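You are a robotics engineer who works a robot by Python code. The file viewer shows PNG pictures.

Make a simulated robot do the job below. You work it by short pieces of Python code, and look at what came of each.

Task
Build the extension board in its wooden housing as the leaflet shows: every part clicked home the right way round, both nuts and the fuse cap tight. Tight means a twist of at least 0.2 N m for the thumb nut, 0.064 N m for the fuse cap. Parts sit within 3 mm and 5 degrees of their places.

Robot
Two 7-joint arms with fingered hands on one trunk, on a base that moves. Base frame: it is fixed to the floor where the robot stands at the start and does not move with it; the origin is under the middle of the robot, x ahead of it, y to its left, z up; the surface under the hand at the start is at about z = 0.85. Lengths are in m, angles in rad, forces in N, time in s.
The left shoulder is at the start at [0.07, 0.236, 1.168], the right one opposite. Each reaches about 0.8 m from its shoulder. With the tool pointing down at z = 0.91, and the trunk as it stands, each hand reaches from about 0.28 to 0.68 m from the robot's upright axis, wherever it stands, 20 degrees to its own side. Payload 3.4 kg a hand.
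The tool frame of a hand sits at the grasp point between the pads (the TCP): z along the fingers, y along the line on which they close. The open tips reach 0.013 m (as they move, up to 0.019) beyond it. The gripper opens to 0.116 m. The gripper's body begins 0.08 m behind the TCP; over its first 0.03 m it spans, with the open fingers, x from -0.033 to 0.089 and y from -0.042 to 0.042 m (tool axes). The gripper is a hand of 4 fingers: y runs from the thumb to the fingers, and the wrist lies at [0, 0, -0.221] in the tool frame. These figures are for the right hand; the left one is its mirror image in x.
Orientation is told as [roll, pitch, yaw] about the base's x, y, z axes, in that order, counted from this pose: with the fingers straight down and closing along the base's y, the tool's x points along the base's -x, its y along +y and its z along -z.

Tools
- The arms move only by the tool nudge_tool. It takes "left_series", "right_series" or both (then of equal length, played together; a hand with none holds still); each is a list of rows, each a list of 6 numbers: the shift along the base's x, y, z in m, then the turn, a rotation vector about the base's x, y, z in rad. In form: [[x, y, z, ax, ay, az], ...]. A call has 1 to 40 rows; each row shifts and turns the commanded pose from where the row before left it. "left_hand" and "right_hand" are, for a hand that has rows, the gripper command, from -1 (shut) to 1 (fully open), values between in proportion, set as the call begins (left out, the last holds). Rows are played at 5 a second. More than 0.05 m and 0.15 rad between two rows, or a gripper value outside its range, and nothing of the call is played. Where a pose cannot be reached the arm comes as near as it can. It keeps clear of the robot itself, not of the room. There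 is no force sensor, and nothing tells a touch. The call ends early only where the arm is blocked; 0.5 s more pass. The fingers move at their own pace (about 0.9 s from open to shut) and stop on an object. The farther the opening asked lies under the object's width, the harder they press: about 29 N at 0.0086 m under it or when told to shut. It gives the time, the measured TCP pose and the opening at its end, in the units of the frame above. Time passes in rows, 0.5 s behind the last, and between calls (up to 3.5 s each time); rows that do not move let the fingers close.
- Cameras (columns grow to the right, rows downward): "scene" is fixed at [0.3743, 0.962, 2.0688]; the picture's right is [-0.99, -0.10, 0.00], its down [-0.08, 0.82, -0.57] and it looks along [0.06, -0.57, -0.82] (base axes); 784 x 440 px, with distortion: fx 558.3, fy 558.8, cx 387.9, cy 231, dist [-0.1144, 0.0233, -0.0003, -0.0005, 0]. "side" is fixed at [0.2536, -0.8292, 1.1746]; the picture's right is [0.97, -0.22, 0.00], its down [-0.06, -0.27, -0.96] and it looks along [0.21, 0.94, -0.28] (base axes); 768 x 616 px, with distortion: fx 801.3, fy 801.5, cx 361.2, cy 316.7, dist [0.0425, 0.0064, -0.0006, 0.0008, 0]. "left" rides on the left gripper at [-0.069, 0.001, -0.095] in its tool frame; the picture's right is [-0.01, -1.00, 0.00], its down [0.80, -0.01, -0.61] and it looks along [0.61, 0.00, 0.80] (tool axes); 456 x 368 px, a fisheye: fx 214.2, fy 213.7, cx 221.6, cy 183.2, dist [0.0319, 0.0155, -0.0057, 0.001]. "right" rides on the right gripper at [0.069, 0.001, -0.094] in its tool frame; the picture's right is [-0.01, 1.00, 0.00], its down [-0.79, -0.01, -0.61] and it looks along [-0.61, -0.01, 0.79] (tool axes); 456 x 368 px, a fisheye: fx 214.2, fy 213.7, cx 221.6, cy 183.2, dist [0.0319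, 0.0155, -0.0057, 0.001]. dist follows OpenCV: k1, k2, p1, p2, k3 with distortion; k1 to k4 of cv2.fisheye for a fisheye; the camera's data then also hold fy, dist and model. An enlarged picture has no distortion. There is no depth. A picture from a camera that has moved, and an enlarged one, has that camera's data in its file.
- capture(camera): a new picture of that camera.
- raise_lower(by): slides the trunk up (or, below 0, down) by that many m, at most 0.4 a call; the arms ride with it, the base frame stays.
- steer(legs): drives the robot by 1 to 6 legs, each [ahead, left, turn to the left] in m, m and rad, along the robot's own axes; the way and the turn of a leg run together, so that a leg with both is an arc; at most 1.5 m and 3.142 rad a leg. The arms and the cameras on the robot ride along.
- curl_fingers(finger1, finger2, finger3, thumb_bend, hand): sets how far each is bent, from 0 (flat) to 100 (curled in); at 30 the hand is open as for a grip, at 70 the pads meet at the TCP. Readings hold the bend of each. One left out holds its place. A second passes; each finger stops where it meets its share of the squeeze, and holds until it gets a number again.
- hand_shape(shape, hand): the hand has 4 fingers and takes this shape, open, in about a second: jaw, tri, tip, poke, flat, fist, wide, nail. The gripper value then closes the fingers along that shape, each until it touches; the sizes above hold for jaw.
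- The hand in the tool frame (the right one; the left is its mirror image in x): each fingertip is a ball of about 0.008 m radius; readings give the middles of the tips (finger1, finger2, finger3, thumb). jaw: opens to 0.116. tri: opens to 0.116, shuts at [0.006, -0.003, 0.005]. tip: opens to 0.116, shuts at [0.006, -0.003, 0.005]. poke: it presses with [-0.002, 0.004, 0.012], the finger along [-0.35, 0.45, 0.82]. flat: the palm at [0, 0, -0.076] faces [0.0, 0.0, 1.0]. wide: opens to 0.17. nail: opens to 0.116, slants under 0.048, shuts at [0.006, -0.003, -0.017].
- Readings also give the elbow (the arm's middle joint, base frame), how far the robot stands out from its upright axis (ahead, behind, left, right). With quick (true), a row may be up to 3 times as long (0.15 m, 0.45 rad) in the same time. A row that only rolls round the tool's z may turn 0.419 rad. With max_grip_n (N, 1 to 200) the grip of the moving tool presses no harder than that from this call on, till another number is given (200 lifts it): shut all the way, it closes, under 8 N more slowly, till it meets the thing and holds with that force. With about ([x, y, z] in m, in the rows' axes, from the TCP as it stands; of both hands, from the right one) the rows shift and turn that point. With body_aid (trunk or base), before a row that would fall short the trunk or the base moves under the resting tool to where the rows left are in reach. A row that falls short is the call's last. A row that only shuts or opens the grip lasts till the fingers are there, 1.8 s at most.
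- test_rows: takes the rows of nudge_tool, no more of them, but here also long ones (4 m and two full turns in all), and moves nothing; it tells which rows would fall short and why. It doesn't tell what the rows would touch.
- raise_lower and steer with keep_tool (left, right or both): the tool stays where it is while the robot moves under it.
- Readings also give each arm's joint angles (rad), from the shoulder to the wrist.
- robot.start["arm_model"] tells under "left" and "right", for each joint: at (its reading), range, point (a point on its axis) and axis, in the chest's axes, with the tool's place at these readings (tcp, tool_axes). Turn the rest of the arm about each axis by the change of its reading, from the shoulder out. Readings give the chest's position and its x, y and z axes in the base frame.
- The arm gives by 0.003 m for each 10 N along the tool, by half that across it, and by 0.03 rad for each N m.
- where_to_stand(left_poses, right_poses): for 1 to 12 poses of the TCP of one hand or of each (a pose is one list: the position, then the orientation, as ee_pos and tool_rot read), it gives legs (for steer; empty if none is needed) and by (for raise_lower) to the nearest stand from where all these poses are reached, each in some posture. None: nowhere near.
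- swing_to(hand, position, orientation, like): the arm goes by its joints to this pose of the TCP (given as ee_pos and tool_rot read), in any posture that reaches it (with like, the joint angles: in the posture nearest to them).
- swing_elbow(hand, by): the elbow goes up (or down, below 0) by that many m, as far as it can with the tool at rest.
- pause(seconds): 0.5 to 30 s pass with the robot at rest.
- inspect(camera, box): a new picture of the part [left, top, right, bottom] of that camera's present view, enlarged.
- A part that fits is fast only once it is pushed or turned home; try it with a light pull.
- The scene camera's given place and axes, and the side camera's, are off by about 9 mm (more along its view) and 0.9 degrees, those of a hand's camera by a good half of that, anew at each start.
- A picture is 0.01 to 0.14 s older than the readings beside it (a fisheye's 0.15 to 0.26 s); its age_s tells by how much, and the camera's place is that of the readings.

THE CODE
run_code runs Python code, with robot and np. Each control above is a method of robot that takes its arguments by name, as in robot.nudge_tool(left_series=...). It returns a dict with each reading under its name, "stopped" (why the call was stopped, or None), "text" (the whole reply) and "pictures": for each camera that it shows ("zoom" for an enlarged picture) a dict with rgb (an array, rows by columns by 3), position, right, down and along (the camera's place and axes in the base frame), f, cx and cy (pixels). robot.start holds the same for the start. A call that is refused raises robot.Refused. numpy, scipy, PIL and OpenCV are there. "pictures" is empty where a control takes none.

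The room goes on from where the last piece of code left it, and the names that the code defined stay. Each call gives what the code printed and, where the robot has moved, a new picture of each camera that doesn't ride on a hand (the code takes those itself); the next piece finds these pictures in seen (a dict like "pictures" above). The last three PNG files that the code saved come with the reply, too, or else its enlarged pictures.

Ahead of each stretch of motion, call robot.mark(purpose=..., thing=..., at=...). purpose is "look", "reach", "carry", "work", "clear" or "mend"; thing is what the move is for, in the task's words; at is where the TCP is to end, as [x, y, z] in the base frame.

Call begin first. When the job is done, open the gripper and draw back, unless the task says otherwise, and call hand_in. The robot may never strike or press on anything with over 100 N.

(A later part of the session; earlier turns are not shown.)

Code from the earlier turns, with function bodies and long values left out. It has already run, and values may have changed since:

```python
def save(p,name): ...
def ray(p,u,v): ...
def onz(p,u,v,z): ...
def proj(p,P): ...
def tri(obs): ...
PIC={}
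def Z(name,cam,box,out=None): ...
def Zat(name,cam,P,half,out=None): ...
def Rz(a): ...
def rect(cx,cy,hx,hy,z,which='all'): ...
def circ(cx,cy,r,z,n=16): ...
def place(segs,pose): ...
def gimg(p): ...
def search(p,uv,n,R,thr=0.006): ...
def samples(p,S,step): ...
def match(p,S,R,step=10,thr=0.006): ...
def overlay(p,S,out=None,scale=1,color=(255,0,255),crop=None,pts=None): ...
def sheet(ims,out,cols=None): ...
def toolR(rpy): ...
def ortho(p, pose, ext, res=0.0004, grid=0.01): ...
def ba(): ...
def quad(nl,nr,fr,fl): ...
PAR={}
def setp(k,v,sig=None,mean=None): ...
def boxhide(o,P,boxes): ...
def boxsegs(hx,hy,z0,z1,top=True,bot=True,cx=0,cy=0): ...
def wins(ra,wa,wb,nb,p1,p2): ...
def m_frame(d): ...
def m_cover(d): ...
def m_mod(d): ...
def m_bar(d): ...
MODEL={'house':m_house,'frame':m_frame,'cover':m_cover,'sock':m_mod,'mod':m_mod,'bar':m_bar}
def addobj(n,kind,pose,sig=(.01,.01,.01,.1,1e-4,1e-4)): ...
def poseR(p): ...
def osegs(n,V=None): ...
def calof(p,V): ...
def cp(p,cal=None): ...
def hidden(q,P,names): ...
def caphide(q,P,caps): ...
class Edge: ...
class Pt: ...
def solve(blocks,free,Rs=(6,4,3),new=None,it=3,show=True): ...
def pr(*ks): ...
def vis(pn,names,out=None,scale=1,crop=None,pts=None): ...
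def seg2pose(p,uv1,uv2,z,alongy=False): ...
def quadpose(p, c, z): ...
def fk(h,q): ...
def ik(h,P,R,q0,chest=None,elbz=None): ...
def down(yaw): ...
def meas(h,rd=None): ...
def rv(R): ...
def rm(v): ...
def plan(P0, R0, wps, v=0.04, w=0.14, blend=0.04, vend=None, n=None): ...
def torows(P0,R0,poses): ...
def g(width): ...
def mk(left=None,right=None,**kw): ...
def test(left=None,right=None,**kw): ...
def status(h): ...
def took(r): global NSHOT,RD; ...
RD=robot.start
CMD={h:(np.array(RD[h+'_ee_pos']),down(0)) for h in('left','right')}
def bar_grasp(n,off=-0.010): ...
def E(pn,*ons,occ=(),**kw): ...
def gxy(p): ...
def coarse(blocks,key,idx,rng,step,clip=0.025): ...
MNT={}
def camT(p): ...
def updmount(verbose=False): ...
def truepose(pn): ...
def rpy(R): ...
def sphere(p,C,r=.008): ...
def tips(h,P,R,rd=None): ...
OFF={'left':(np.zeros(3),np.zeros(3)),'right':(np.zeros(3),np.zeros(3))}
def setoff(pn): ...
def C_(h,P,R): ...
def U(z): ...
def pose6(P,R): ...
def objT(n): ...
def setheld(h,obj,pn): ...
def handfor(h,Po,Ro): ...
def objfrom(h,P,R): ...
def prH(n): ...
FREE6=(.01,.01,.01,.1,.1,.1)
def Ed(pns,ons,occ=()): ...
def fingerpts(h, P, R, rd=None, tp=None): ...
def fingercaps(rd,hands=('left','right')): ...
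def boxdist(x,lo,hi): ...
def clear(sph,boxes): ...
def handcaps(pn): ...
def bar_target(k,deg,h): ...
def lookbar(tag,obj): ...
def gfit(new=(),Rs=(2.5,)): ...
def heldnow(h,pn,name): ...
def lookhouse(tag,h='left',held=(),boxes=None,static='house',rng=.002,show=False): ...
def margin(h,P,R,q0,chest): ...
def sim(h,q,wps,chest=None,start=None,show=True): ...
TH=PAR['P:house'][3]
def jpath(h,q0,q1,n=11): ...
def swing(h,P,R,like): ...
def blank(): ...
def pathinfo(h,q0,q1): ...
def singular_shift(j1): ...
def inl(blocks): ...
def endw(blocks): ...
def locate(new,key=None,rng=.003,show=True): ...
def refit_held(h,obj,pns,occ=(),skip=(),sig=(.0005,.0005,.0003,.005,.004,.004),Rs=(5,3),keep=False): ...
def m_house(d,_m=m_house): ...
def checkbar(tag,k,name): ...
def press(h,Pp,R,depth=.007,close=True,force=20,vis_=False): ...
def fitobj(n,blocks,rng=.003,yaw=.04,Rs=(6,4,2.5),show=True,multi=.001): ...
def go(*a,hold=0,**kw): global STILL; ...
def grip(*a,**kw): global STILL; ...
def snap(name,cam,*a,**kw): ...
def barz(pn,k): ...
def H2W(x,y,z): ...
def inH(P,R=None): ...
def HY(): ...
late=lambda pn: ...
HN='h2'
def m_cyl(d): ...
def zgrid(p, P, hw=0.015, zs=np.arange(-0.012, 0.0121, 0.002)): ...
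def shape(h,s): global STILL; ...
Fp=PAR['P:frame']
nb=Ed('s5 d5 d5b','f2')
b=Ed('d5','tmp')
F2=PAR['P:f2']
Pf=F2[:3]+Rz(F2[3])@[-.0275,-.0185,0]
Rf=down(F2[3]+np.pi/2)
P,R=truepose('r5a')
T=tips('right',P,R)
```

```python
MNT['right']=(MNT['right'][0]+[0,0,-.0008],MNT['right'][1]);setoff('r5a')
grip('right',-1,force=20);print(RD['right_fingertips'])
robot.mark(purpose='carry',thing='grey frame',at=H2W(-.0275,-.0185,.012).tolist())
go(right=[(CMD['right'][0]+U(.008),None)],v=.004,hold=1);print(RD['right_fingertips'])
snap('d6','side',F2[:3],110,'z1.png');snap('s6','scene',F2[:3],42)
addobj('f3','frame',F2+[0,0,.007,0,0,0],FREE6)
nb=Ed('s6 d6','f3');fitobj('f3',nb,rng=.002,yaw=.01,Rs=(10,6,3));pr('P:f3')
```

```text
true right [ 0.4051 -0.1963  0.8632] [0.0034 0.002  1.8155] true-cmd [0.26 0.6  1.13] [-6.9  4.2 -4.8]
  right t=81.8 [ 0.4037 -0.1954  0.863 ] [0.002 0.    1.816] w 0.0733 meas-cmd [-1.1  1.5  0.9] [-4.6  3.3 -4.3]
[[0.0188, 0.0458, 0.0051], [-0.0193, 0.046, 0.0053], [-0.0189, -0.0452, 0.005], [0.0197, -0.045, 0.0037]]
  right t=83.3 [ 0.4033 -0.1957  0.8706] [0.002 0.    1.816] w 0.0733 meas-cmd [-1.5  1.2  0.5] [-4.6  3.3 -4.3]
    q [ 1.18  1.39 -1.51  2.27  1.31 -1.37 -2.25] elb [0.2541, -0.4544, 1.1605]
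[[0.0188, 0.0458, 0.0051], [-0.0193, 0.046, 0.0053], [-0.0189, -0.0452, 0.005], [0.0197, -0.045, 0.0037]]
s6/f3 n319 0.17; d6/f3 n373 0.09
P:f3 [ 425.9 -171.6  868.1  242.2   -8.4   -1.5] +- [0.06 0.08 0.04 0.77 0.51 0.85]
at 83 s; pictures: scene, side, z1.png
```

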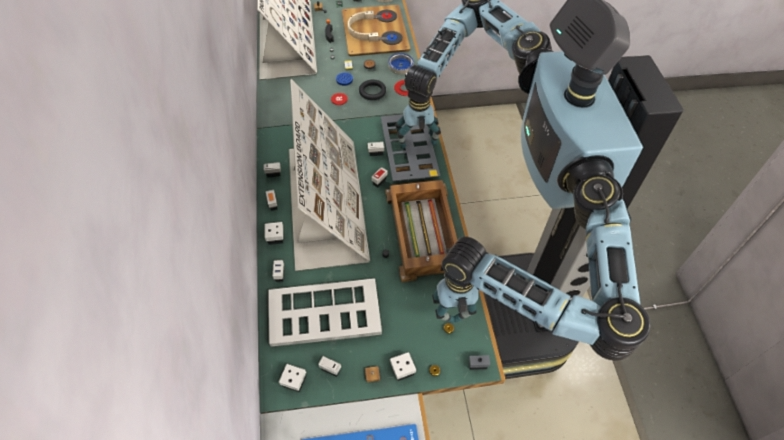

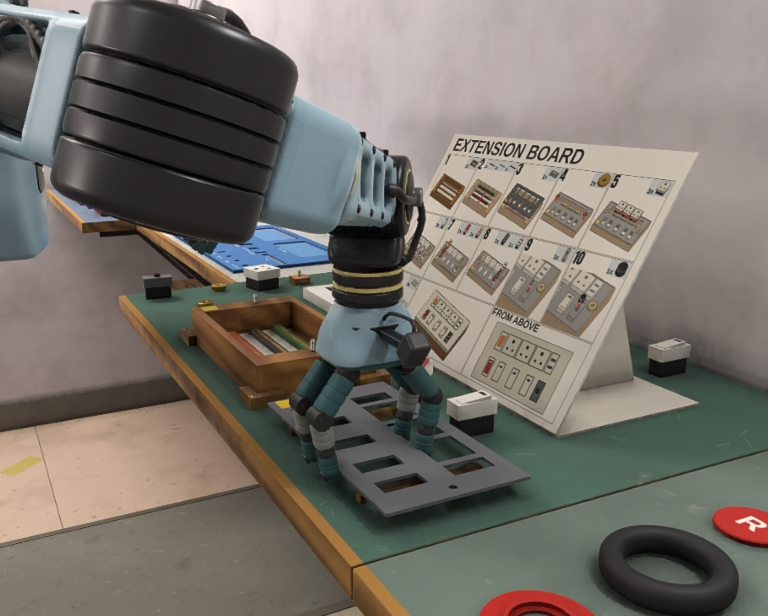

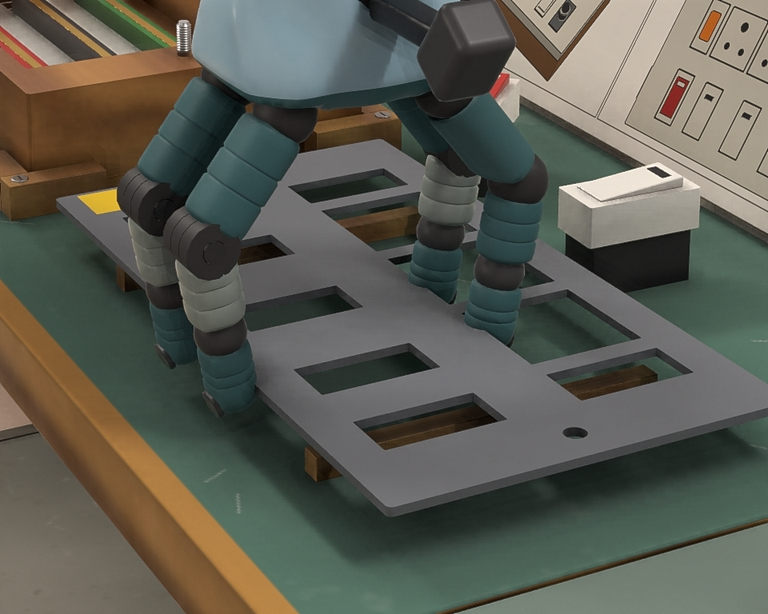

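```python
ns=[]
for c,b in zip('abcd',[[110,0,230,110],[220,0,340,110],[150,110,300,260],[150,200,300,330]]): snap('r6'+c,'right',box=b);ns.append('r6'+c)
hb=Ed(ns,'f3');locate(hb,rng=.002);setoff('r6a');setheld('right','f3','r6a')
def frame_target(h): return H2W(0,0,.003+h),Rz(HY())
P,R=handfor('right',*frame_target(.019));Pc,Rc=C_('right',P,R)
w=[(CMD['right'][0]+U(.062),None),(Pc+U(.014),Rc),(Pc,None)]
r=test(right=w,v=.03,blend=.015)
if 'every row' in r['text']:
    go(right=w,v=.03,blend=.015,hold=2);print(RD['right_fingertips'])
    snap('d7','side',H2W(0,0,.01),85,'z1.png');snap('s7','scene',H2W(0,0,.01),55,'z2.png');snap('r7','right',out='z3.png')
```

```text
r6a/f3 n125 0.47; r6b/f3 n97 0.80; r6c/f3 n174 0.35; r6d/f3 n207 0.27
S:right54 [-0.6 -0.9 -1.2  1.9  1.5 -0.8] +- [0.11 0.05 0.02 0.38 0.9  0.69]
 true right [ 0.4044 -0.1963  0.8701] [0.0038 0.0017 1.8148] true-cmd [-0.36  0.58 -0.04] [-6.7  4.7 -5.4]
 in hand [-18.8  -26.85   1.79] [   6.7   -5.4 1572.6]
15 rows: every row is in reach
right fingertips at the last pose, as now bent (base frame): [[0.302, 0.067, 0.914], [0.293, 0.104, 0.915], [0.381, 0.126, 0.915], [0.39, 0.089, 0.915]]
  right t=86.9 [0.3415 0.098  0.9205] [ 0.004 -0.007  1.813] w 0.0733 meas-cmd [-0.3  2.9  2.2] [-6.2  3.4 -3.8]
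    q [ 1.39  0.31 -1.54  1.92  1.4  -1.6  -1.55] elb [0.3929, -0.2064, 1.1375]
[[0.0188, 0.0458, 0.0051], [-0.0193, 0.046, 0.0053], [-0.0189, -0.0452, 0.005], [0.0197, -0.045, 0.0037]]
at 87 s; pictures: scene, side, z1.png, z2.png, z3.png
```

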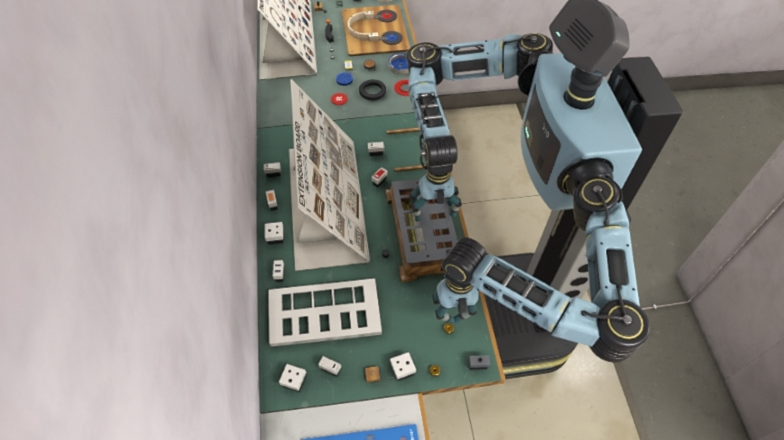

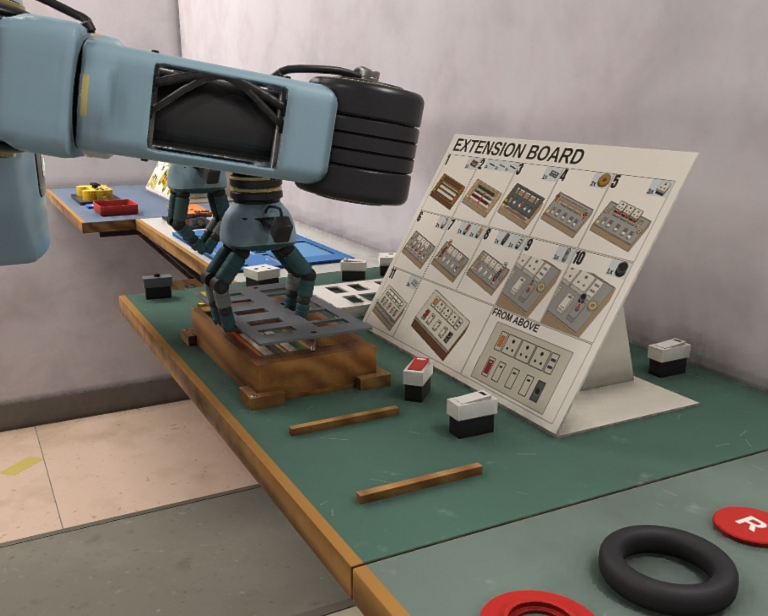

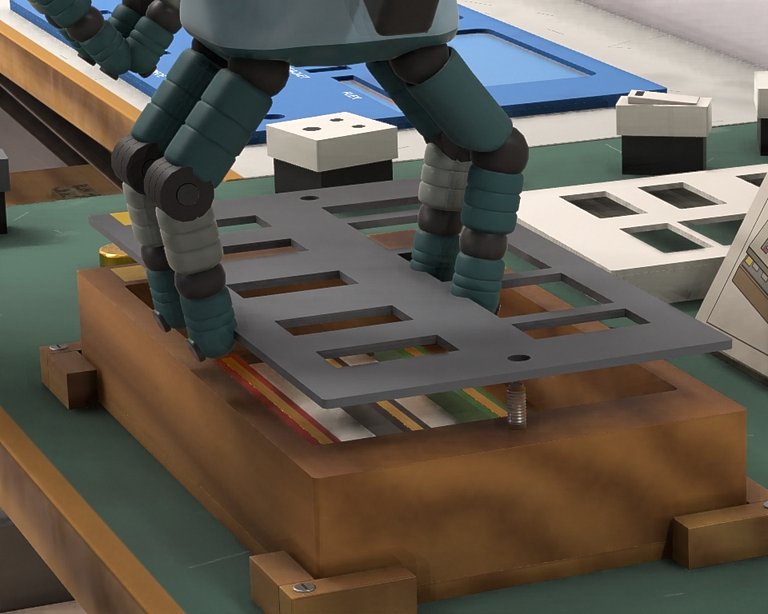

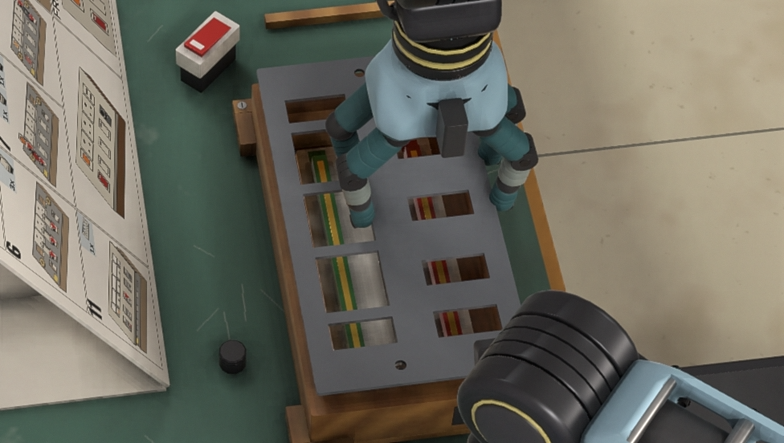

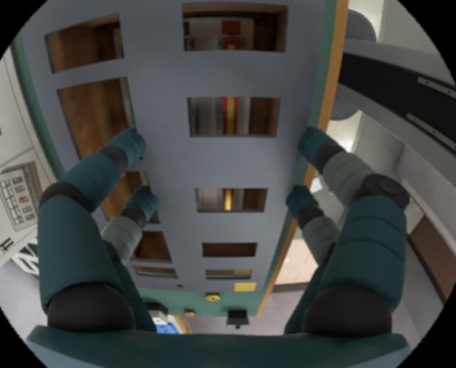

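```python
def lookframe(tag,init,name='f4',rng=.002):
    snap(tag+'d','side',H2W(0,0,.0),85);snap(tag+'e','side',H2W(0,-.1,.005),50);snap(tag+'s','scene',H2W(0,0,.01),48)
    addobj(name,'frame',init,FREE6);nb=Ed([tag+c for c in'des'],name);fitobj(name,nb,rng=rng,yaw=.01,Rs=(8,5,3));return prH(name)
lookframe('f7',pose6(*objfrom('right',CMD['right'][0]+OFF['right'][0]+[0,.002,.002],rm(OFF['right'][1])@CMD['right'][1])))
def moveobj(h,name,Po,Ro):
    # command pose that carries the held thing from its fitted pose to (Po,Ro)
    P1,R1=objT(name);D=Ro@R1.T;Pc,Rc=CMD[h];return Po+D@(Pc-P1),D@Rc
go(right=[moveobj('right','f4',*frame_target(.0155))],v=.003,hold=2)
lookframe('f8',pose6(*frame_target(.0155)),rng=.001)
sheet([vis('f8e',['f4','h2'])],'z1.png')
```

```text
f7d/f4 n232 0.55; f7e/f4 n234 0.73; f7s/f4 n279 0.91
  f4 in housing frame mm [ 0.38  2.83 23.6 ] rot mrad [ -6.1  -0.2 -13.3] +- [0.06 0.1  0.04 0.84 0.41 0.57]
  right t=88.2 [0.342  0.0944 0.9144] [-0.005 -0.015  1.825] w 0.0733 meas-cmd [-0.5  2.4  1.4] [-2.  -4.9 -5.2]
    q [ 1.38  0.32 -1.55  1.94  1.38 -1.58 -1.56] elb [0.3912, -0.2124, 1.1351]
f8d/f4 n355 0.28; f8e/f4 n457 0.20; f8s/f4 n315 0.21
  f4 in housing frame mm [ 0.39 -2.24 17.36] rot mrad [ 2.8 -7.4 12.4] +- [0.05 0.08 0.03 0.68 0.28 0.47]
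at 88 s; pictures: scene, side, z1.png
```

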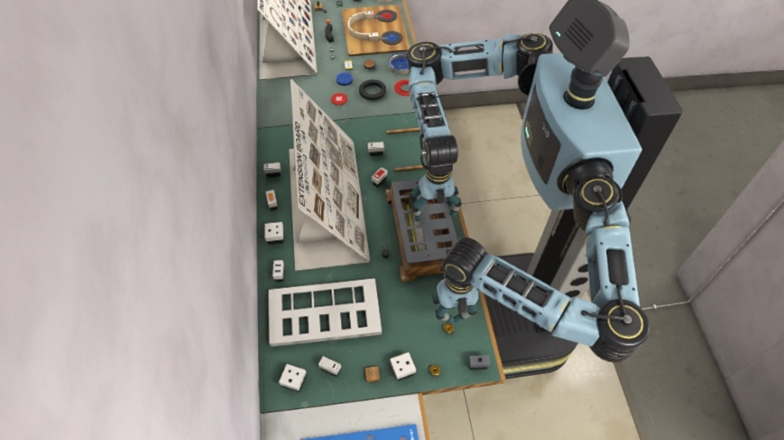

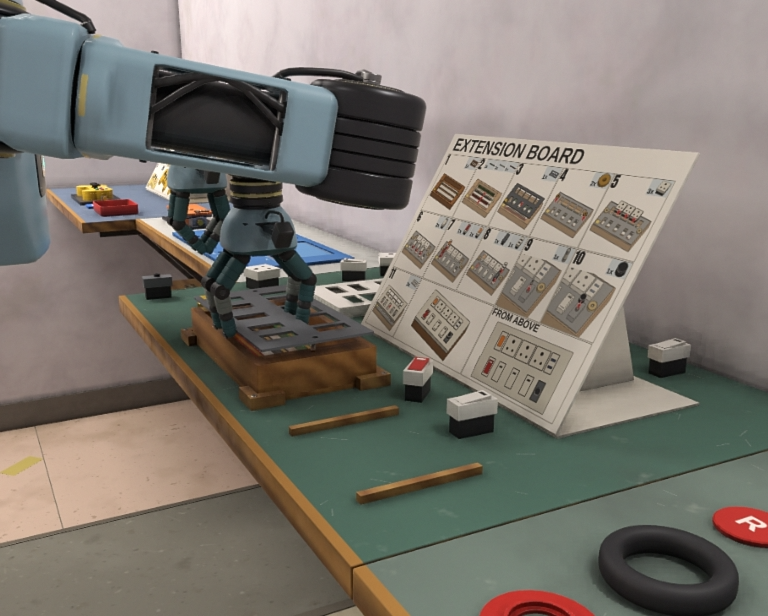

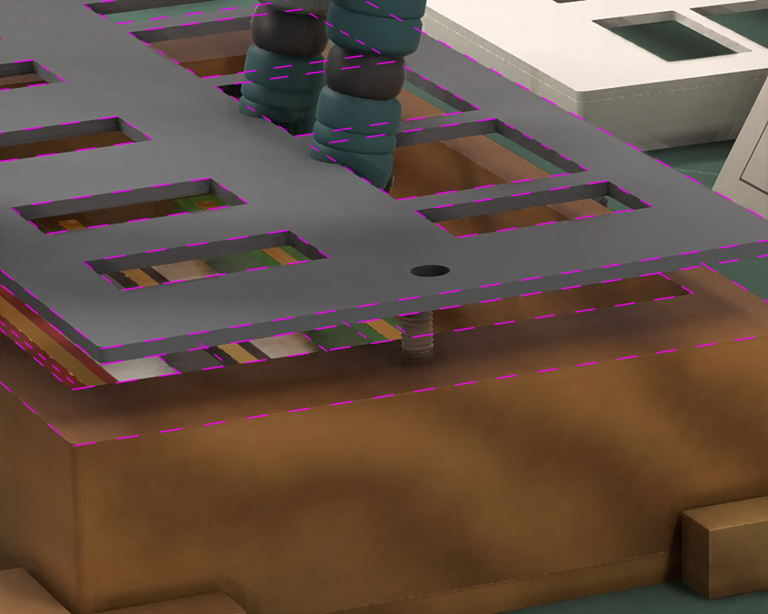

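```python
go(right=[moveobj('right','f4',*frame_target(.015))],v=.003,hold=2)
lookframe('f9',pose6(*frame_target(.015)),rng=.001)
sheet([vis('f9e',['f4','h2'])],'z1.png')
```

```text
right t=89.3 [0.3417 0.0947 0.9154] [ 0.004 -0.014  1.815] w 0.0733 meas-cmd [0.5 0.3 1.5] [-0.8 -2.9 -2.7]
    q [ 1.38  0.32 -1.55  1.92  1.39 -1.58 -1.55] elb [0.3931, -0.2082, 1.132]
f9d/f4 n353 0.29; f9e/f4 n451 0.17; f9s/f4 n306 0.22
  f4 in housing frame mm [ 0.78 -0.37 17.65] rot mrad [3.3 2.  2.8] +- [0.05 0.08 0.03 0.7  0.28 0.48]
at 89 s; pictures: scene, side, z1.png
```

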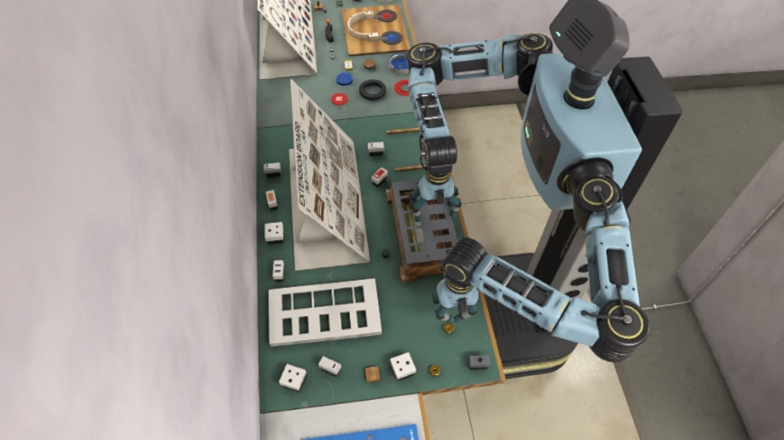

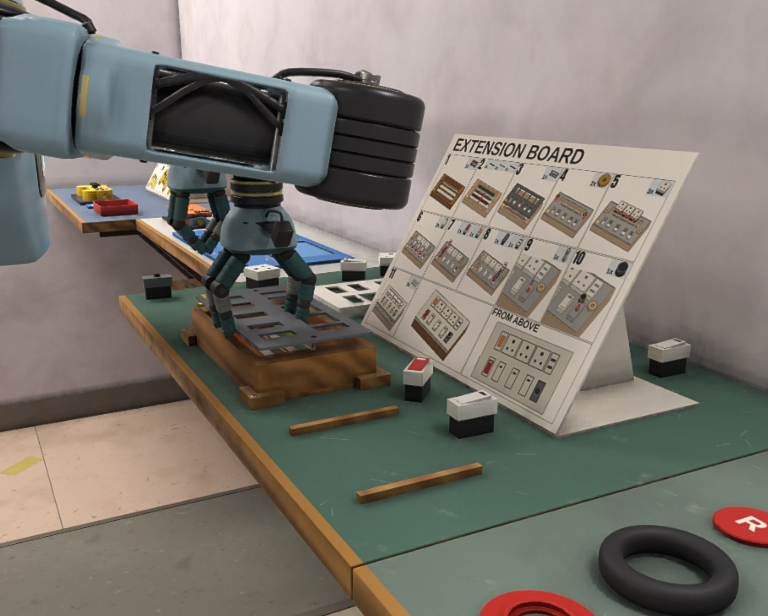

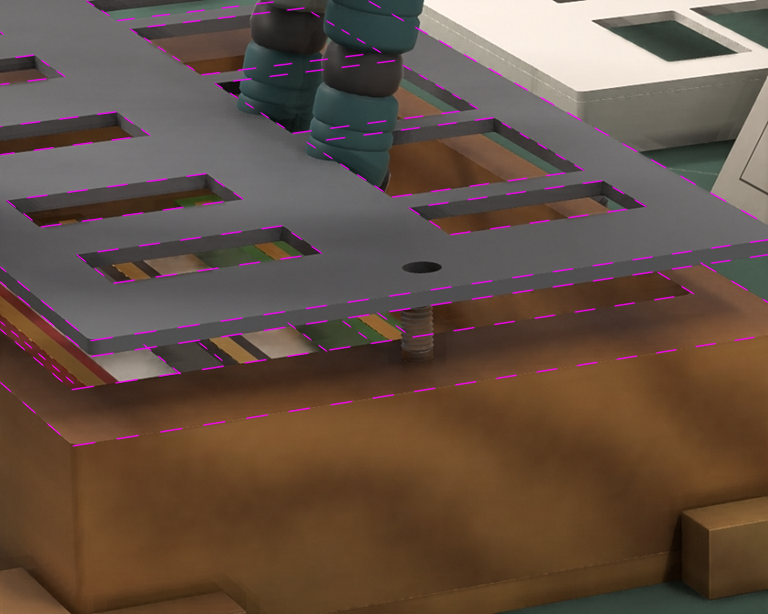

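```python
go(right=[moveobj('right','f4',*frame_target(.0145)),moveobj('right','f4',*frame_target(.008))],v=.002,blend=0,hold=2)
lookframe('f10',pose6(*frame_target(.008)),rng=.001)
sheet([PIC['f10e']['rgb']],'z1.png');save(PIC['f10s'],'z2.png')
```

```text
right t=91.0 [0.3407 0.0969 0.9091] [ 0.004 -0.014  1.813] w 0.0733 meas-cmd [0.4 2.3 1.8] [ 2.  -0.1 -1.9]
    q [ 1.37  0.31 -1.56  1.92  1.38 -1.58 -1.55] elb [0.3914, -0.2101, 1.1332]
f10d/f4 n356 0.28; f10e/f4 n464 0.19; f10s/f4 n295 0.19
  f4 in housing frame mm [-0.83 -0.01 11.65] rot mrad [5.9 1.6 0.3] +- [0.05 0.08 0.03 0.69 0.27 0.48]
at 91 s; pictures: scene, side, z1.png, z2.png
```

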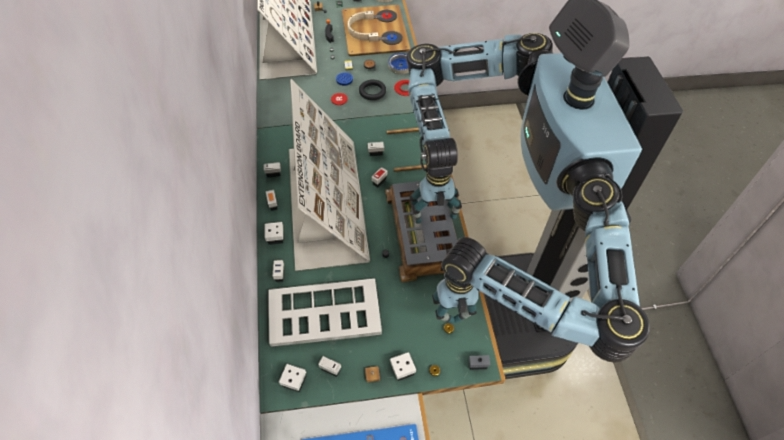

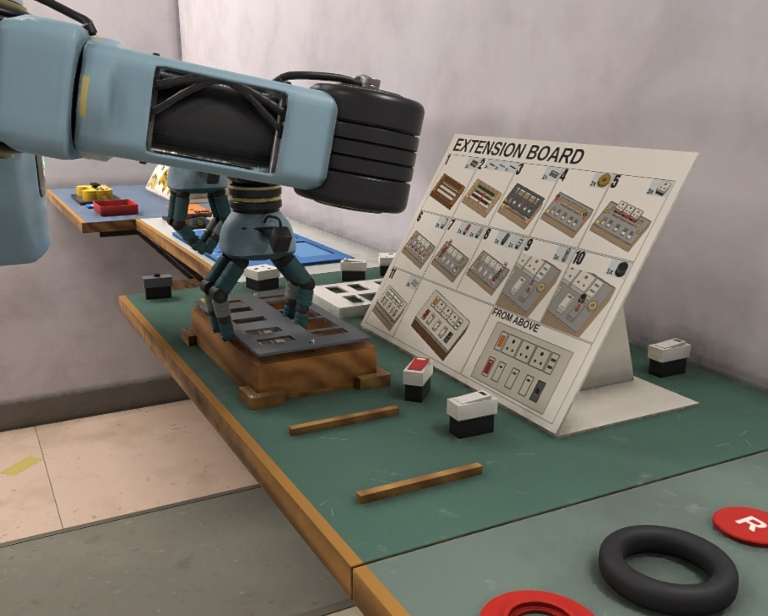

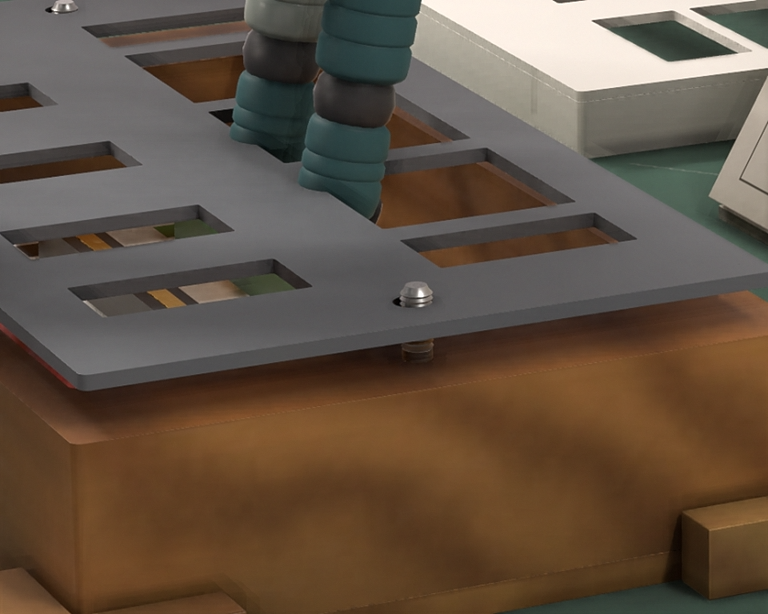

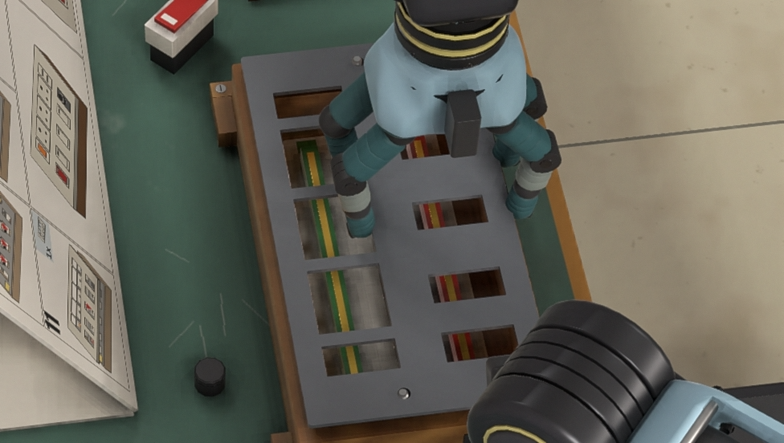

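```python
grip('right',2*.093/.17-1)
Rr_=down(HY()+np.pi/2)
Pp=H2W(0,0,.003+.0095+.005)
robot.mark(purpose='work',thing='grey frame',at=Pp.tolist())
go(right=[(CMD['right'][0]+U(.022),None),C_('right',Pp+U(.02),Rr_)],v=.015,blend=.005,hold=1)
lookframe('f11',pose6(*frame_target(.001)),rng=.001)
addobj('h3','house',PAR['P:'+HN].copy(),(.002,.002,.0001,.005,1e-4,1e-4));b=Ed('f11d f11e f11s','h3',['f4'])
for e in b: e.skip=set(range(4,60))
solve(b,['P:h3'],Rs=(5,3));prH('h3')
sheet([PIC['f11e']['rgb']],'z1.png')
```

```text
right t=92.2 [0.3405 0.097  0.9086] [ 0.004 -0.016  1.815] w 0.0936 meas-cmd [0.2 2.4 1.3] [3.9 0.4 0.1]
  right t=93.9 [0.3631 0.1207 0.9323] [-0.005 -0.002  1.814] w 0.0929 meas-cmd [-0.3  0.9  0.3] [-3.6  0.3 -1. ]
    q [ 1.42  0.23 -1.51  1.77  1.42 -1.62 -1.62] elb [0.3932, -0.1851, 1.1429]
f11d/f4 n464 0.31; f11e/f4 n603 0.19; f11s/f4 n294 0.27
  f4 in housing frame mm [-0.49 -0.19  3.03] rot mrad [-0.1 -0.4  0.9] +- [0.05 0.08 0.03 0.65 0.25 0.47]
f11d/h3 n111 0.33; f11e/h3 n124 0.39; f11s/h3 n89 0.36
  h3 in housing frame mm [-0.12  0.06  0.17] rot mrad [-0.2  0.  -0.9] +- [0.05 0.11 0.04 0.6  0.1  0.1 ]
at 94 s; pictures: scene, side, z1.png
```

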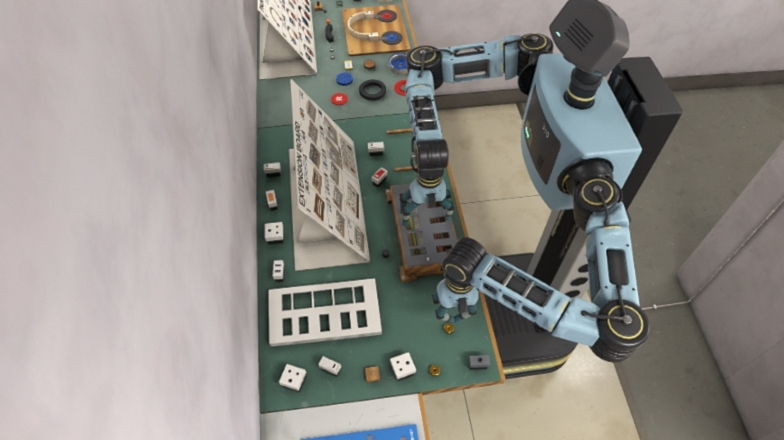

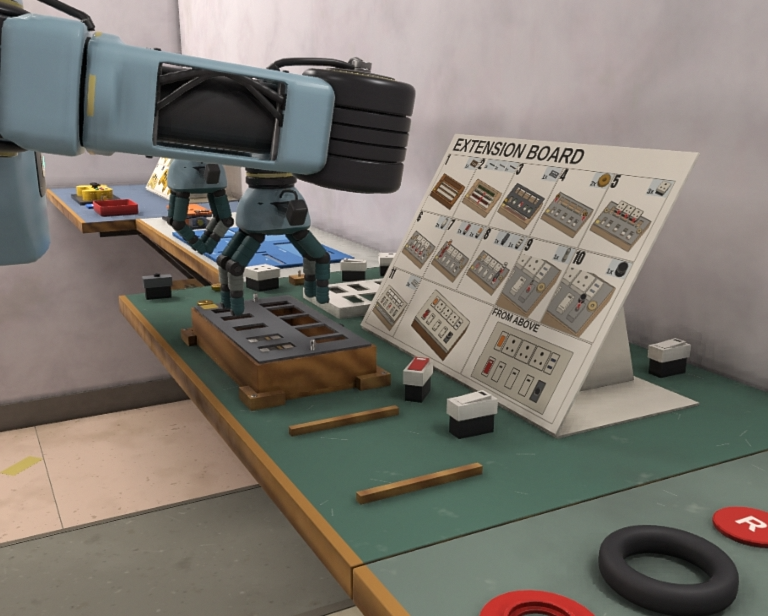

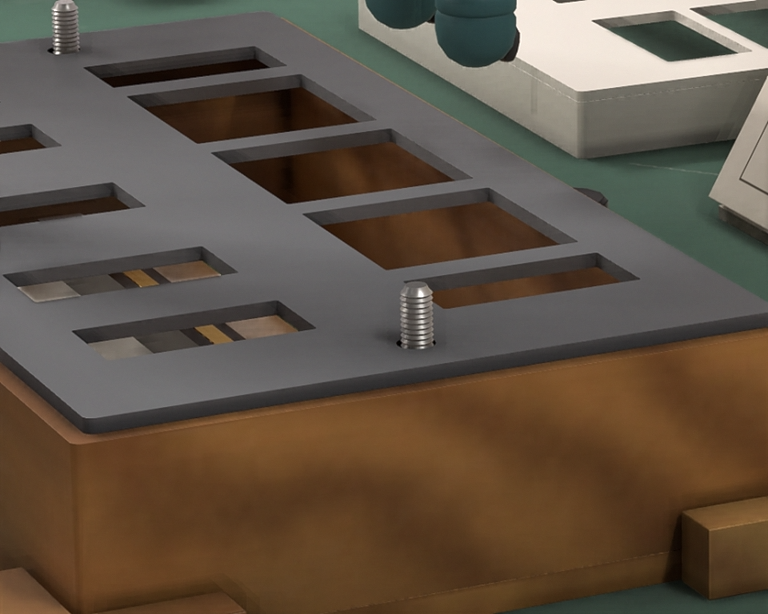

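```python
go(right=[C_('right',Pp+U(.008),Rr_)],rg=-1,force=20,v=.004,hold=1)
press('right',Pp,Rr_,depth=.006,close=False)
# the right hand withdraws to wait by the white switch, its next part
Pw=np.array([.42,-.13,1.0])
robot.mark(purpose='clear',thing='grey frame',at=Pw.tolist())
go(right=[C_('right',Pp+U(.05),Rr_),(Pw,None)],hold=1)
lookframe('f12',PAR['P:f4'].copy(),rng=0)
sheet([PIC['f12e']['rgb']],'z1.png')
```

```text
right t=95.7 [0.3636 0.1216 0.921 ] [-0.005 -0.003  1.814] w 0.0454 meas-cmd [0.2 1.8 1. ] [-2.6  0.5 -1. ]
    q [ 1.4   0.23 -1.53  1.77  1.4  -1.6  -1.62] elb [0.3924, -0.1853, 1.1358]
  right t=97.7 [0.3623 0.1203 0.9118] [-0.006 -0.002  1.812] w 0.0 meas-cmd [-1.1  0.5  5.8] [-3.3 -0.7 -3. ]
  TCP over seat mm -0.1, force about 20 N
  right t=100.3 [ 0.4182 -0.1293  1.0026] [-0.004 -0.005  1.815] w 0.0 meas-cmd [-1.8  0.7  2.6] [-0.9  2.   0. ]
    q [ 1.42  1.14 -1.28  2.22  1.61 -1.72 -2.08] elb [0.3111, -0.4105, 1.1733]
f12d/f4 n496 0.32; f12e/f4 n603 0.17; f12s/f4 n374 0.22
  f4 in housing frame mm [-0.51 -0.23  3.04] rot mrad [-0.1 -0.3  1.3] +- [0.05 0.08 0.03 0.66 0.24 0.47]
at 100 s; pictures: scene, side, z1.png
```

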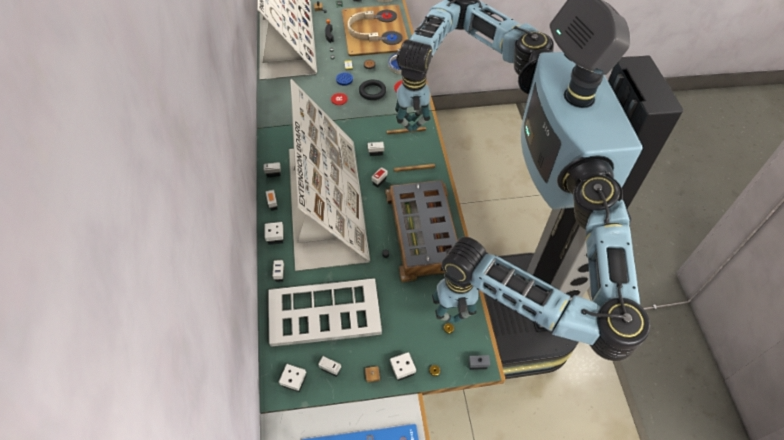

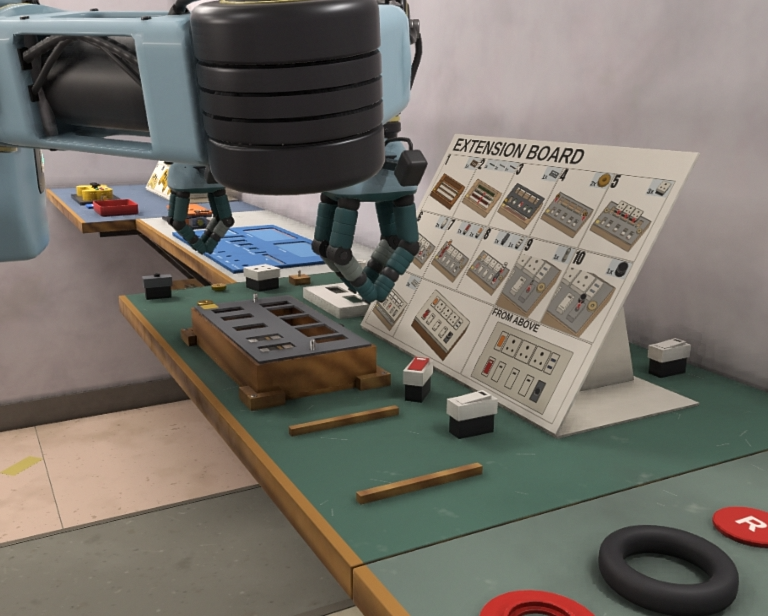

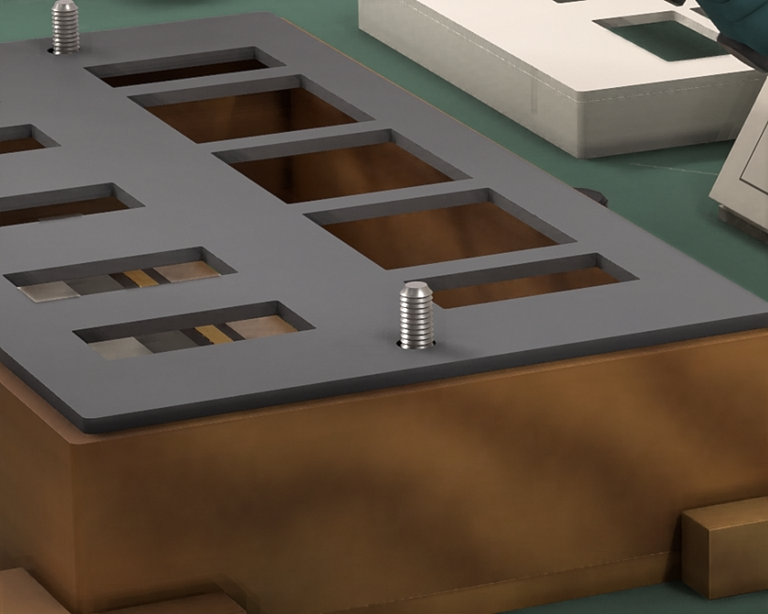

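```python
robot.mark(purpose='reach',thing='thumb nut',at=(PAR['P:nut1'][:3]).tolist())
shape('left','tri')
N1=PAR['P:nut1'][:3]
q=np.array(RD['left_joint angles']);print(q)
for y in(-1.33,0.24,1.81,3.0):
    print('yaw',y);P0,R0=meas('left');q1=q.copy();q1[6]+=y+1.33
    q1=sim('left',q1,[(N1,down(y))],start=(P0,down(y)))
    q2=sim('left',q1,[(H2W(.014,.115,.03),down(y))],start=(N1,down(y)))
    q2=sim('left',q2,[(H2W(0,-.115,.03),down(y))],start=(H2W(.014,.115,.03),down(y)))
snap('l30','left',out='z1.png')
```

```text
tri 0.1153 [[-0.019, 0.0582, 0.0078], [0.0189, 0.0609, 0.0072], [0.0189, -0.0617, 0.0066], [-0.0191, -0.059, 0.0077]]
[ 1.251  1.475 -1.293  2.22  -1.62   1.559 -2.393]
yaw -1.33
  sim [ 1.1   1.41 -1.43  2.14 -1.81  1.33 -2.38] 0.0 [0.017 0.518 1.159]
  sim [ 1.26  0.86 -1.37  2.1  -1.77  1.63 -1.92] 0.0 [0.158 0.472 1.132]
  sim [ 1.31  0.05 -1.45  1.59 -1.83  1.68 -1.62] 0.0 [0.277 0.291 1.121]
yaw 0.24
  sim [ 1.09  1.41 -1.43  2.14 -1.81  1.33 -0.81] 0.0 [0.017 0.518 1.159]
  sim [ 1.26  0.86 -1.37  2.1  -1.77  1.63 -0.35] 0.0 [0.158 0.472 1.132]
  sim [ 1.31  0.05 -1.45  1.59 -1.83  1.68 -0.05] 0.0 [0.277 0.291 1.121]
yaw 1.81
  sim [ 1.1   1.41 -1.43  2.14 -1.81  1.33  0.76] 0.0 [0.017 0.518 1.159]
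  sim [ 1.26  0.86 -1.37  2.1  -1.77  1.63  1.22] 0.0 [0.158 0.472 1.132]
  sim [ 1.31  0.05 -1.45  1.59 -1.83  1.68  1.52] 0.0 [0.277 0.291 1.121]
yaw 3.0
  sim [ 1.1   1.41 -1.43  2.14 -1.81  1.33  1.95] 0.0 [0.017 0.518 1.159]
  sim [ 1.26  0.86 -1.37  2.1  -1.77  1.63  2.41] 0.0 [0.158 0.472 1.132]
  sim [ 1.31  0.05 -1.45  1.59 -1.83  1.68  2.71] 0.0 [0.277 0.291 1.121]
at 101 s; pictures: scene, side, z1.png
```

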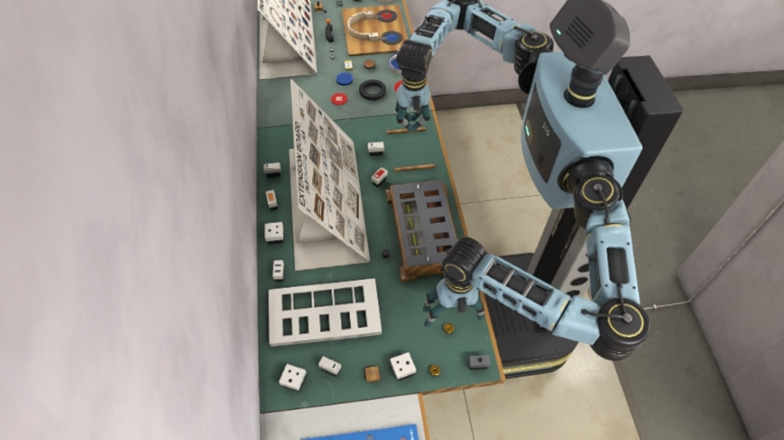

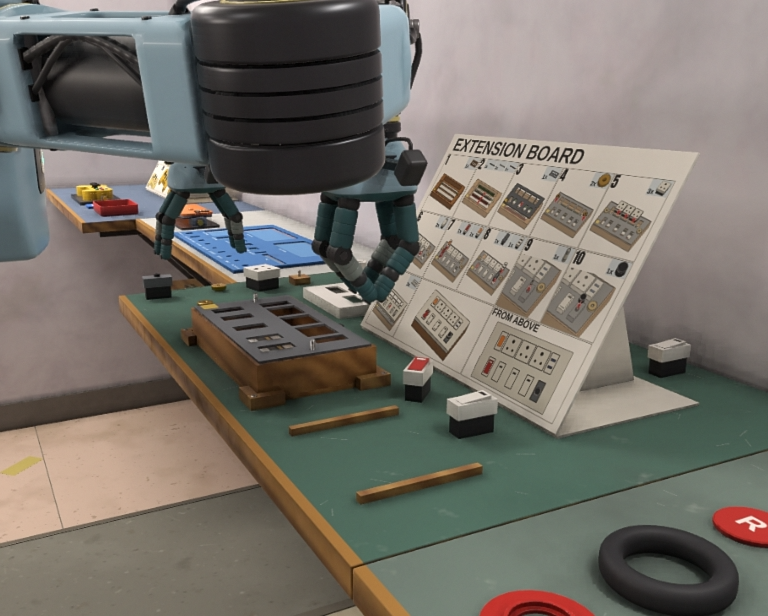

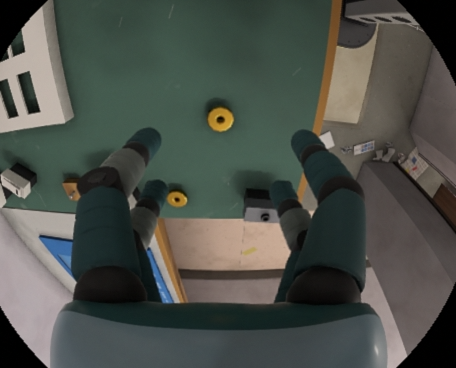

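```python
Rn=down(HY()+np.pi/2)
Pc,Rc=C_('left',N1+U(.035),Rn)
go(left=[(Pc,Rc,1)],lg=g(.036),w=.145,hold=2);print(RD['left_fingertips'],RD['left_bend'])
snap('l31','left',out='z1.png');snap('d31','side',N1+U(.04),45,'z2.png')
```

```text
left t=106.5 [0.2856 0.3983 0.8949] [ 0.006 -0.001  1.811] w 0.0358 meas-cmd [-1.1  2.4  0.1] [-1.8  4.1  0.1]
    q [ 1.09  1.44 -1.32  2.18 -1.75  1.43  0.76] elb [0.01, 0.5157, 1.1674]
[[-0.0191, 0.0252, 0.0048], [0.0189, 0.0258, 0.0049], [0.0183, -0.0267, 0.0054], [-0.019, -0.026, 0.0055]] [58.0, 58.0, 58.0, 57.0]
at 107 s; pictures: scene, side, z1.png, z2.png
```

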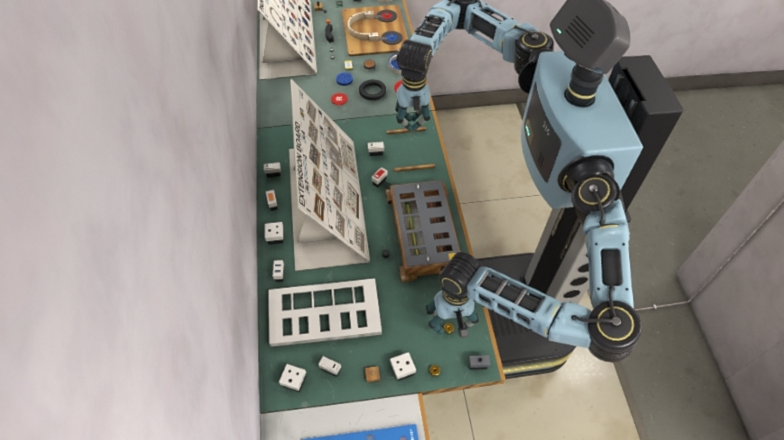

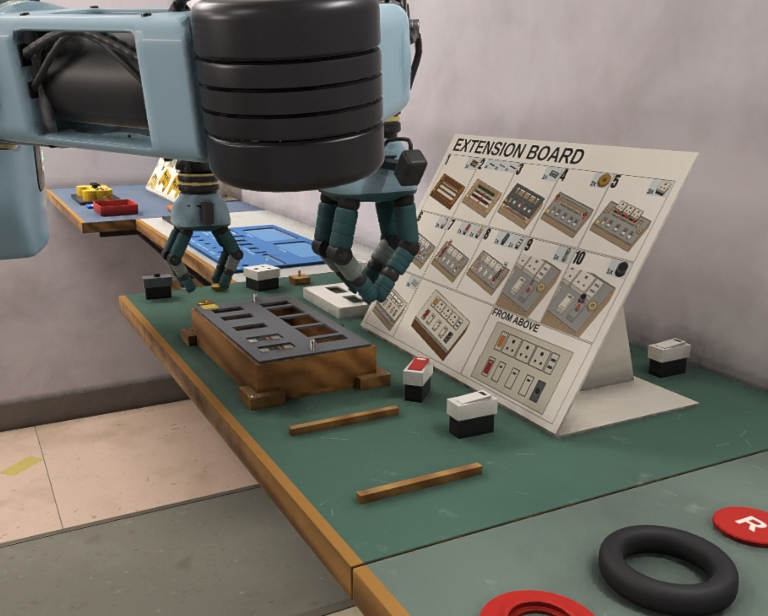

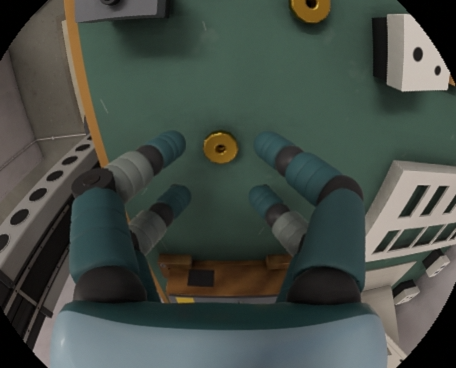

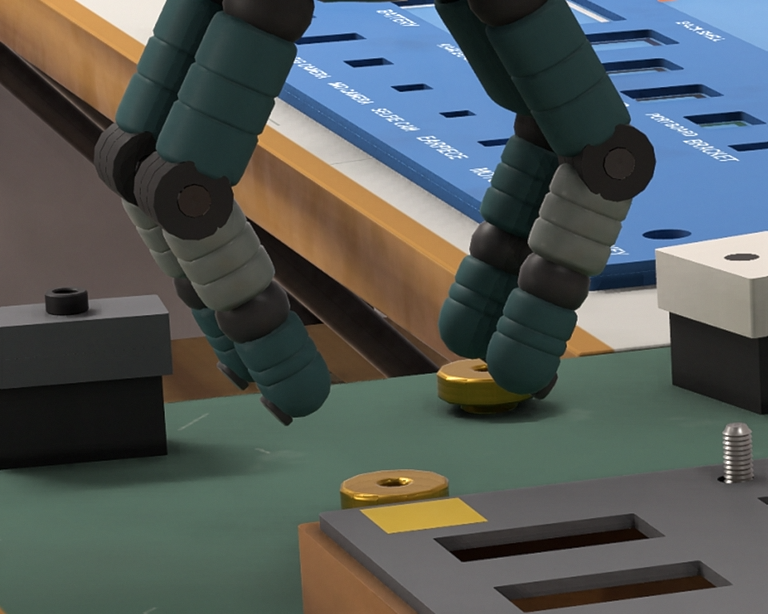

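```python
addobj('f5','frame',PAR['P:f4'].copy(),(.001,.001,.0002,.003,1e-4,1e-4))
ns=lookhouse('l31',boxes=[[60,0,180,60],[350,0,456,110],[150,240,300,310],[345,150,456,280]],static='holder sock3 cover',rng=.003)
def m_cyl(d):
    r,h,ri=d
    return circ(0,0,r,0,24)+circ(0,0,ri,0,12),[]
MODEL['nut']=m_cyl;setp('D:nut',[.0120,.007,.0036],.0005)
snap('l31n','left',N1,30);snap('l31m','left',PAR['P:nut2'][:3],30)
def polyview(pn,P,rs,scale=1,z=0):
    S=sum([circ(P[0],P[1],r,P[2]+z,36)[::2] for r in rs],[]);return overlay(PIC[pn],S,scale=scale,pts=[P])
sheet([polyview('l31n',N1,[.0122,.0036]),polyview('l31m',PAR['P:nut2'][:3],[.0122,.0036])],'z1.png')
```

```text
fit [0.31 0.1  0.18] [-0.7 -0.   0.5 -1.7 -7.2  7.8]
 true left [0.2854 0.3963 0.8954] [0.0059 0.0011 1.8022] true-cmd [-1.29  0.45  0.55] [-3.7  3.5 -8.8]
at 107 s; pictures: z1.png
```

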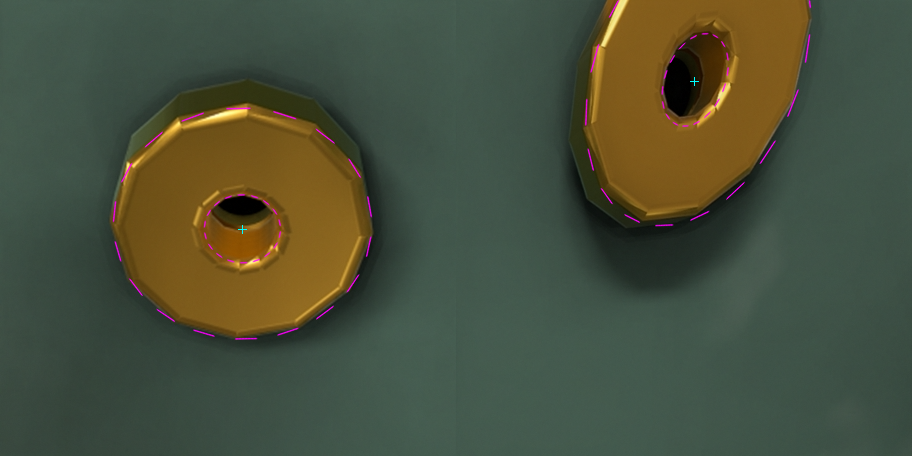

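```python
PIN=np.array([-.019,0,.005])
Rn=down(1.802+np.radians(14))
Pg=np.r_[N1[:2],.8589]-Rn@PIN
go(left=[C_('left',Pg+U(.012),Rn),C_('left',Pg,Rn)],v=.012,w=.12,blend=.004,hold=2);print(RD['left_fingertips'])
ns=lookhouse('l32',boxes=[[40,0,200,100],[330,0,456,130],[345,130,456,280],[130,220,300,310]],static='holder sock3 cover',rng=.002)
P,R=truepose('l32a');print('pinch - nut',(P+R@PIN-N1)@R*1000)
snap('l32n','left',N1,42);snap('d32','side',N1+U(.01),25)
sheet([polyview('l32n',N1,[.0122,.0036]),PIC['d32']['rgb'][80:536]],'z1.png')
```

```text
left t=108.2 [0.2947 0.3812 0.8648] [0.001 0.    2.057] w 0.0358 meas-cmd [-1.1  1.6  1.5] [-4.2  4.4  1.9]
    q [ 1.03  1.36 -1.35  2.15 -1.83  1.38  1.06] elb [0.0289, 0.5197, 1.1494]
[[-0.0191, 0.0252, 0.0048], [0.0189, 0.0258, 0.0049], [0.0183, -0.0267, 0.0054], [-0.019, -0.026, 0.0055]]
 fit [0.33 0.12 0.07 0.17] [-2.6  0.6  2.3  2.7  0.6  0.6]
 true left [0.294  0.3792 0.8642] [-0.0003 -0.0014  2.0563] true-cmd [-1.79 -0.37  0.87] [-2.4  3.8  1.2]
pinch - nut [0.4897 1.0154 0.3671]
at 108 s; pictures: scene, side, z1.png
```

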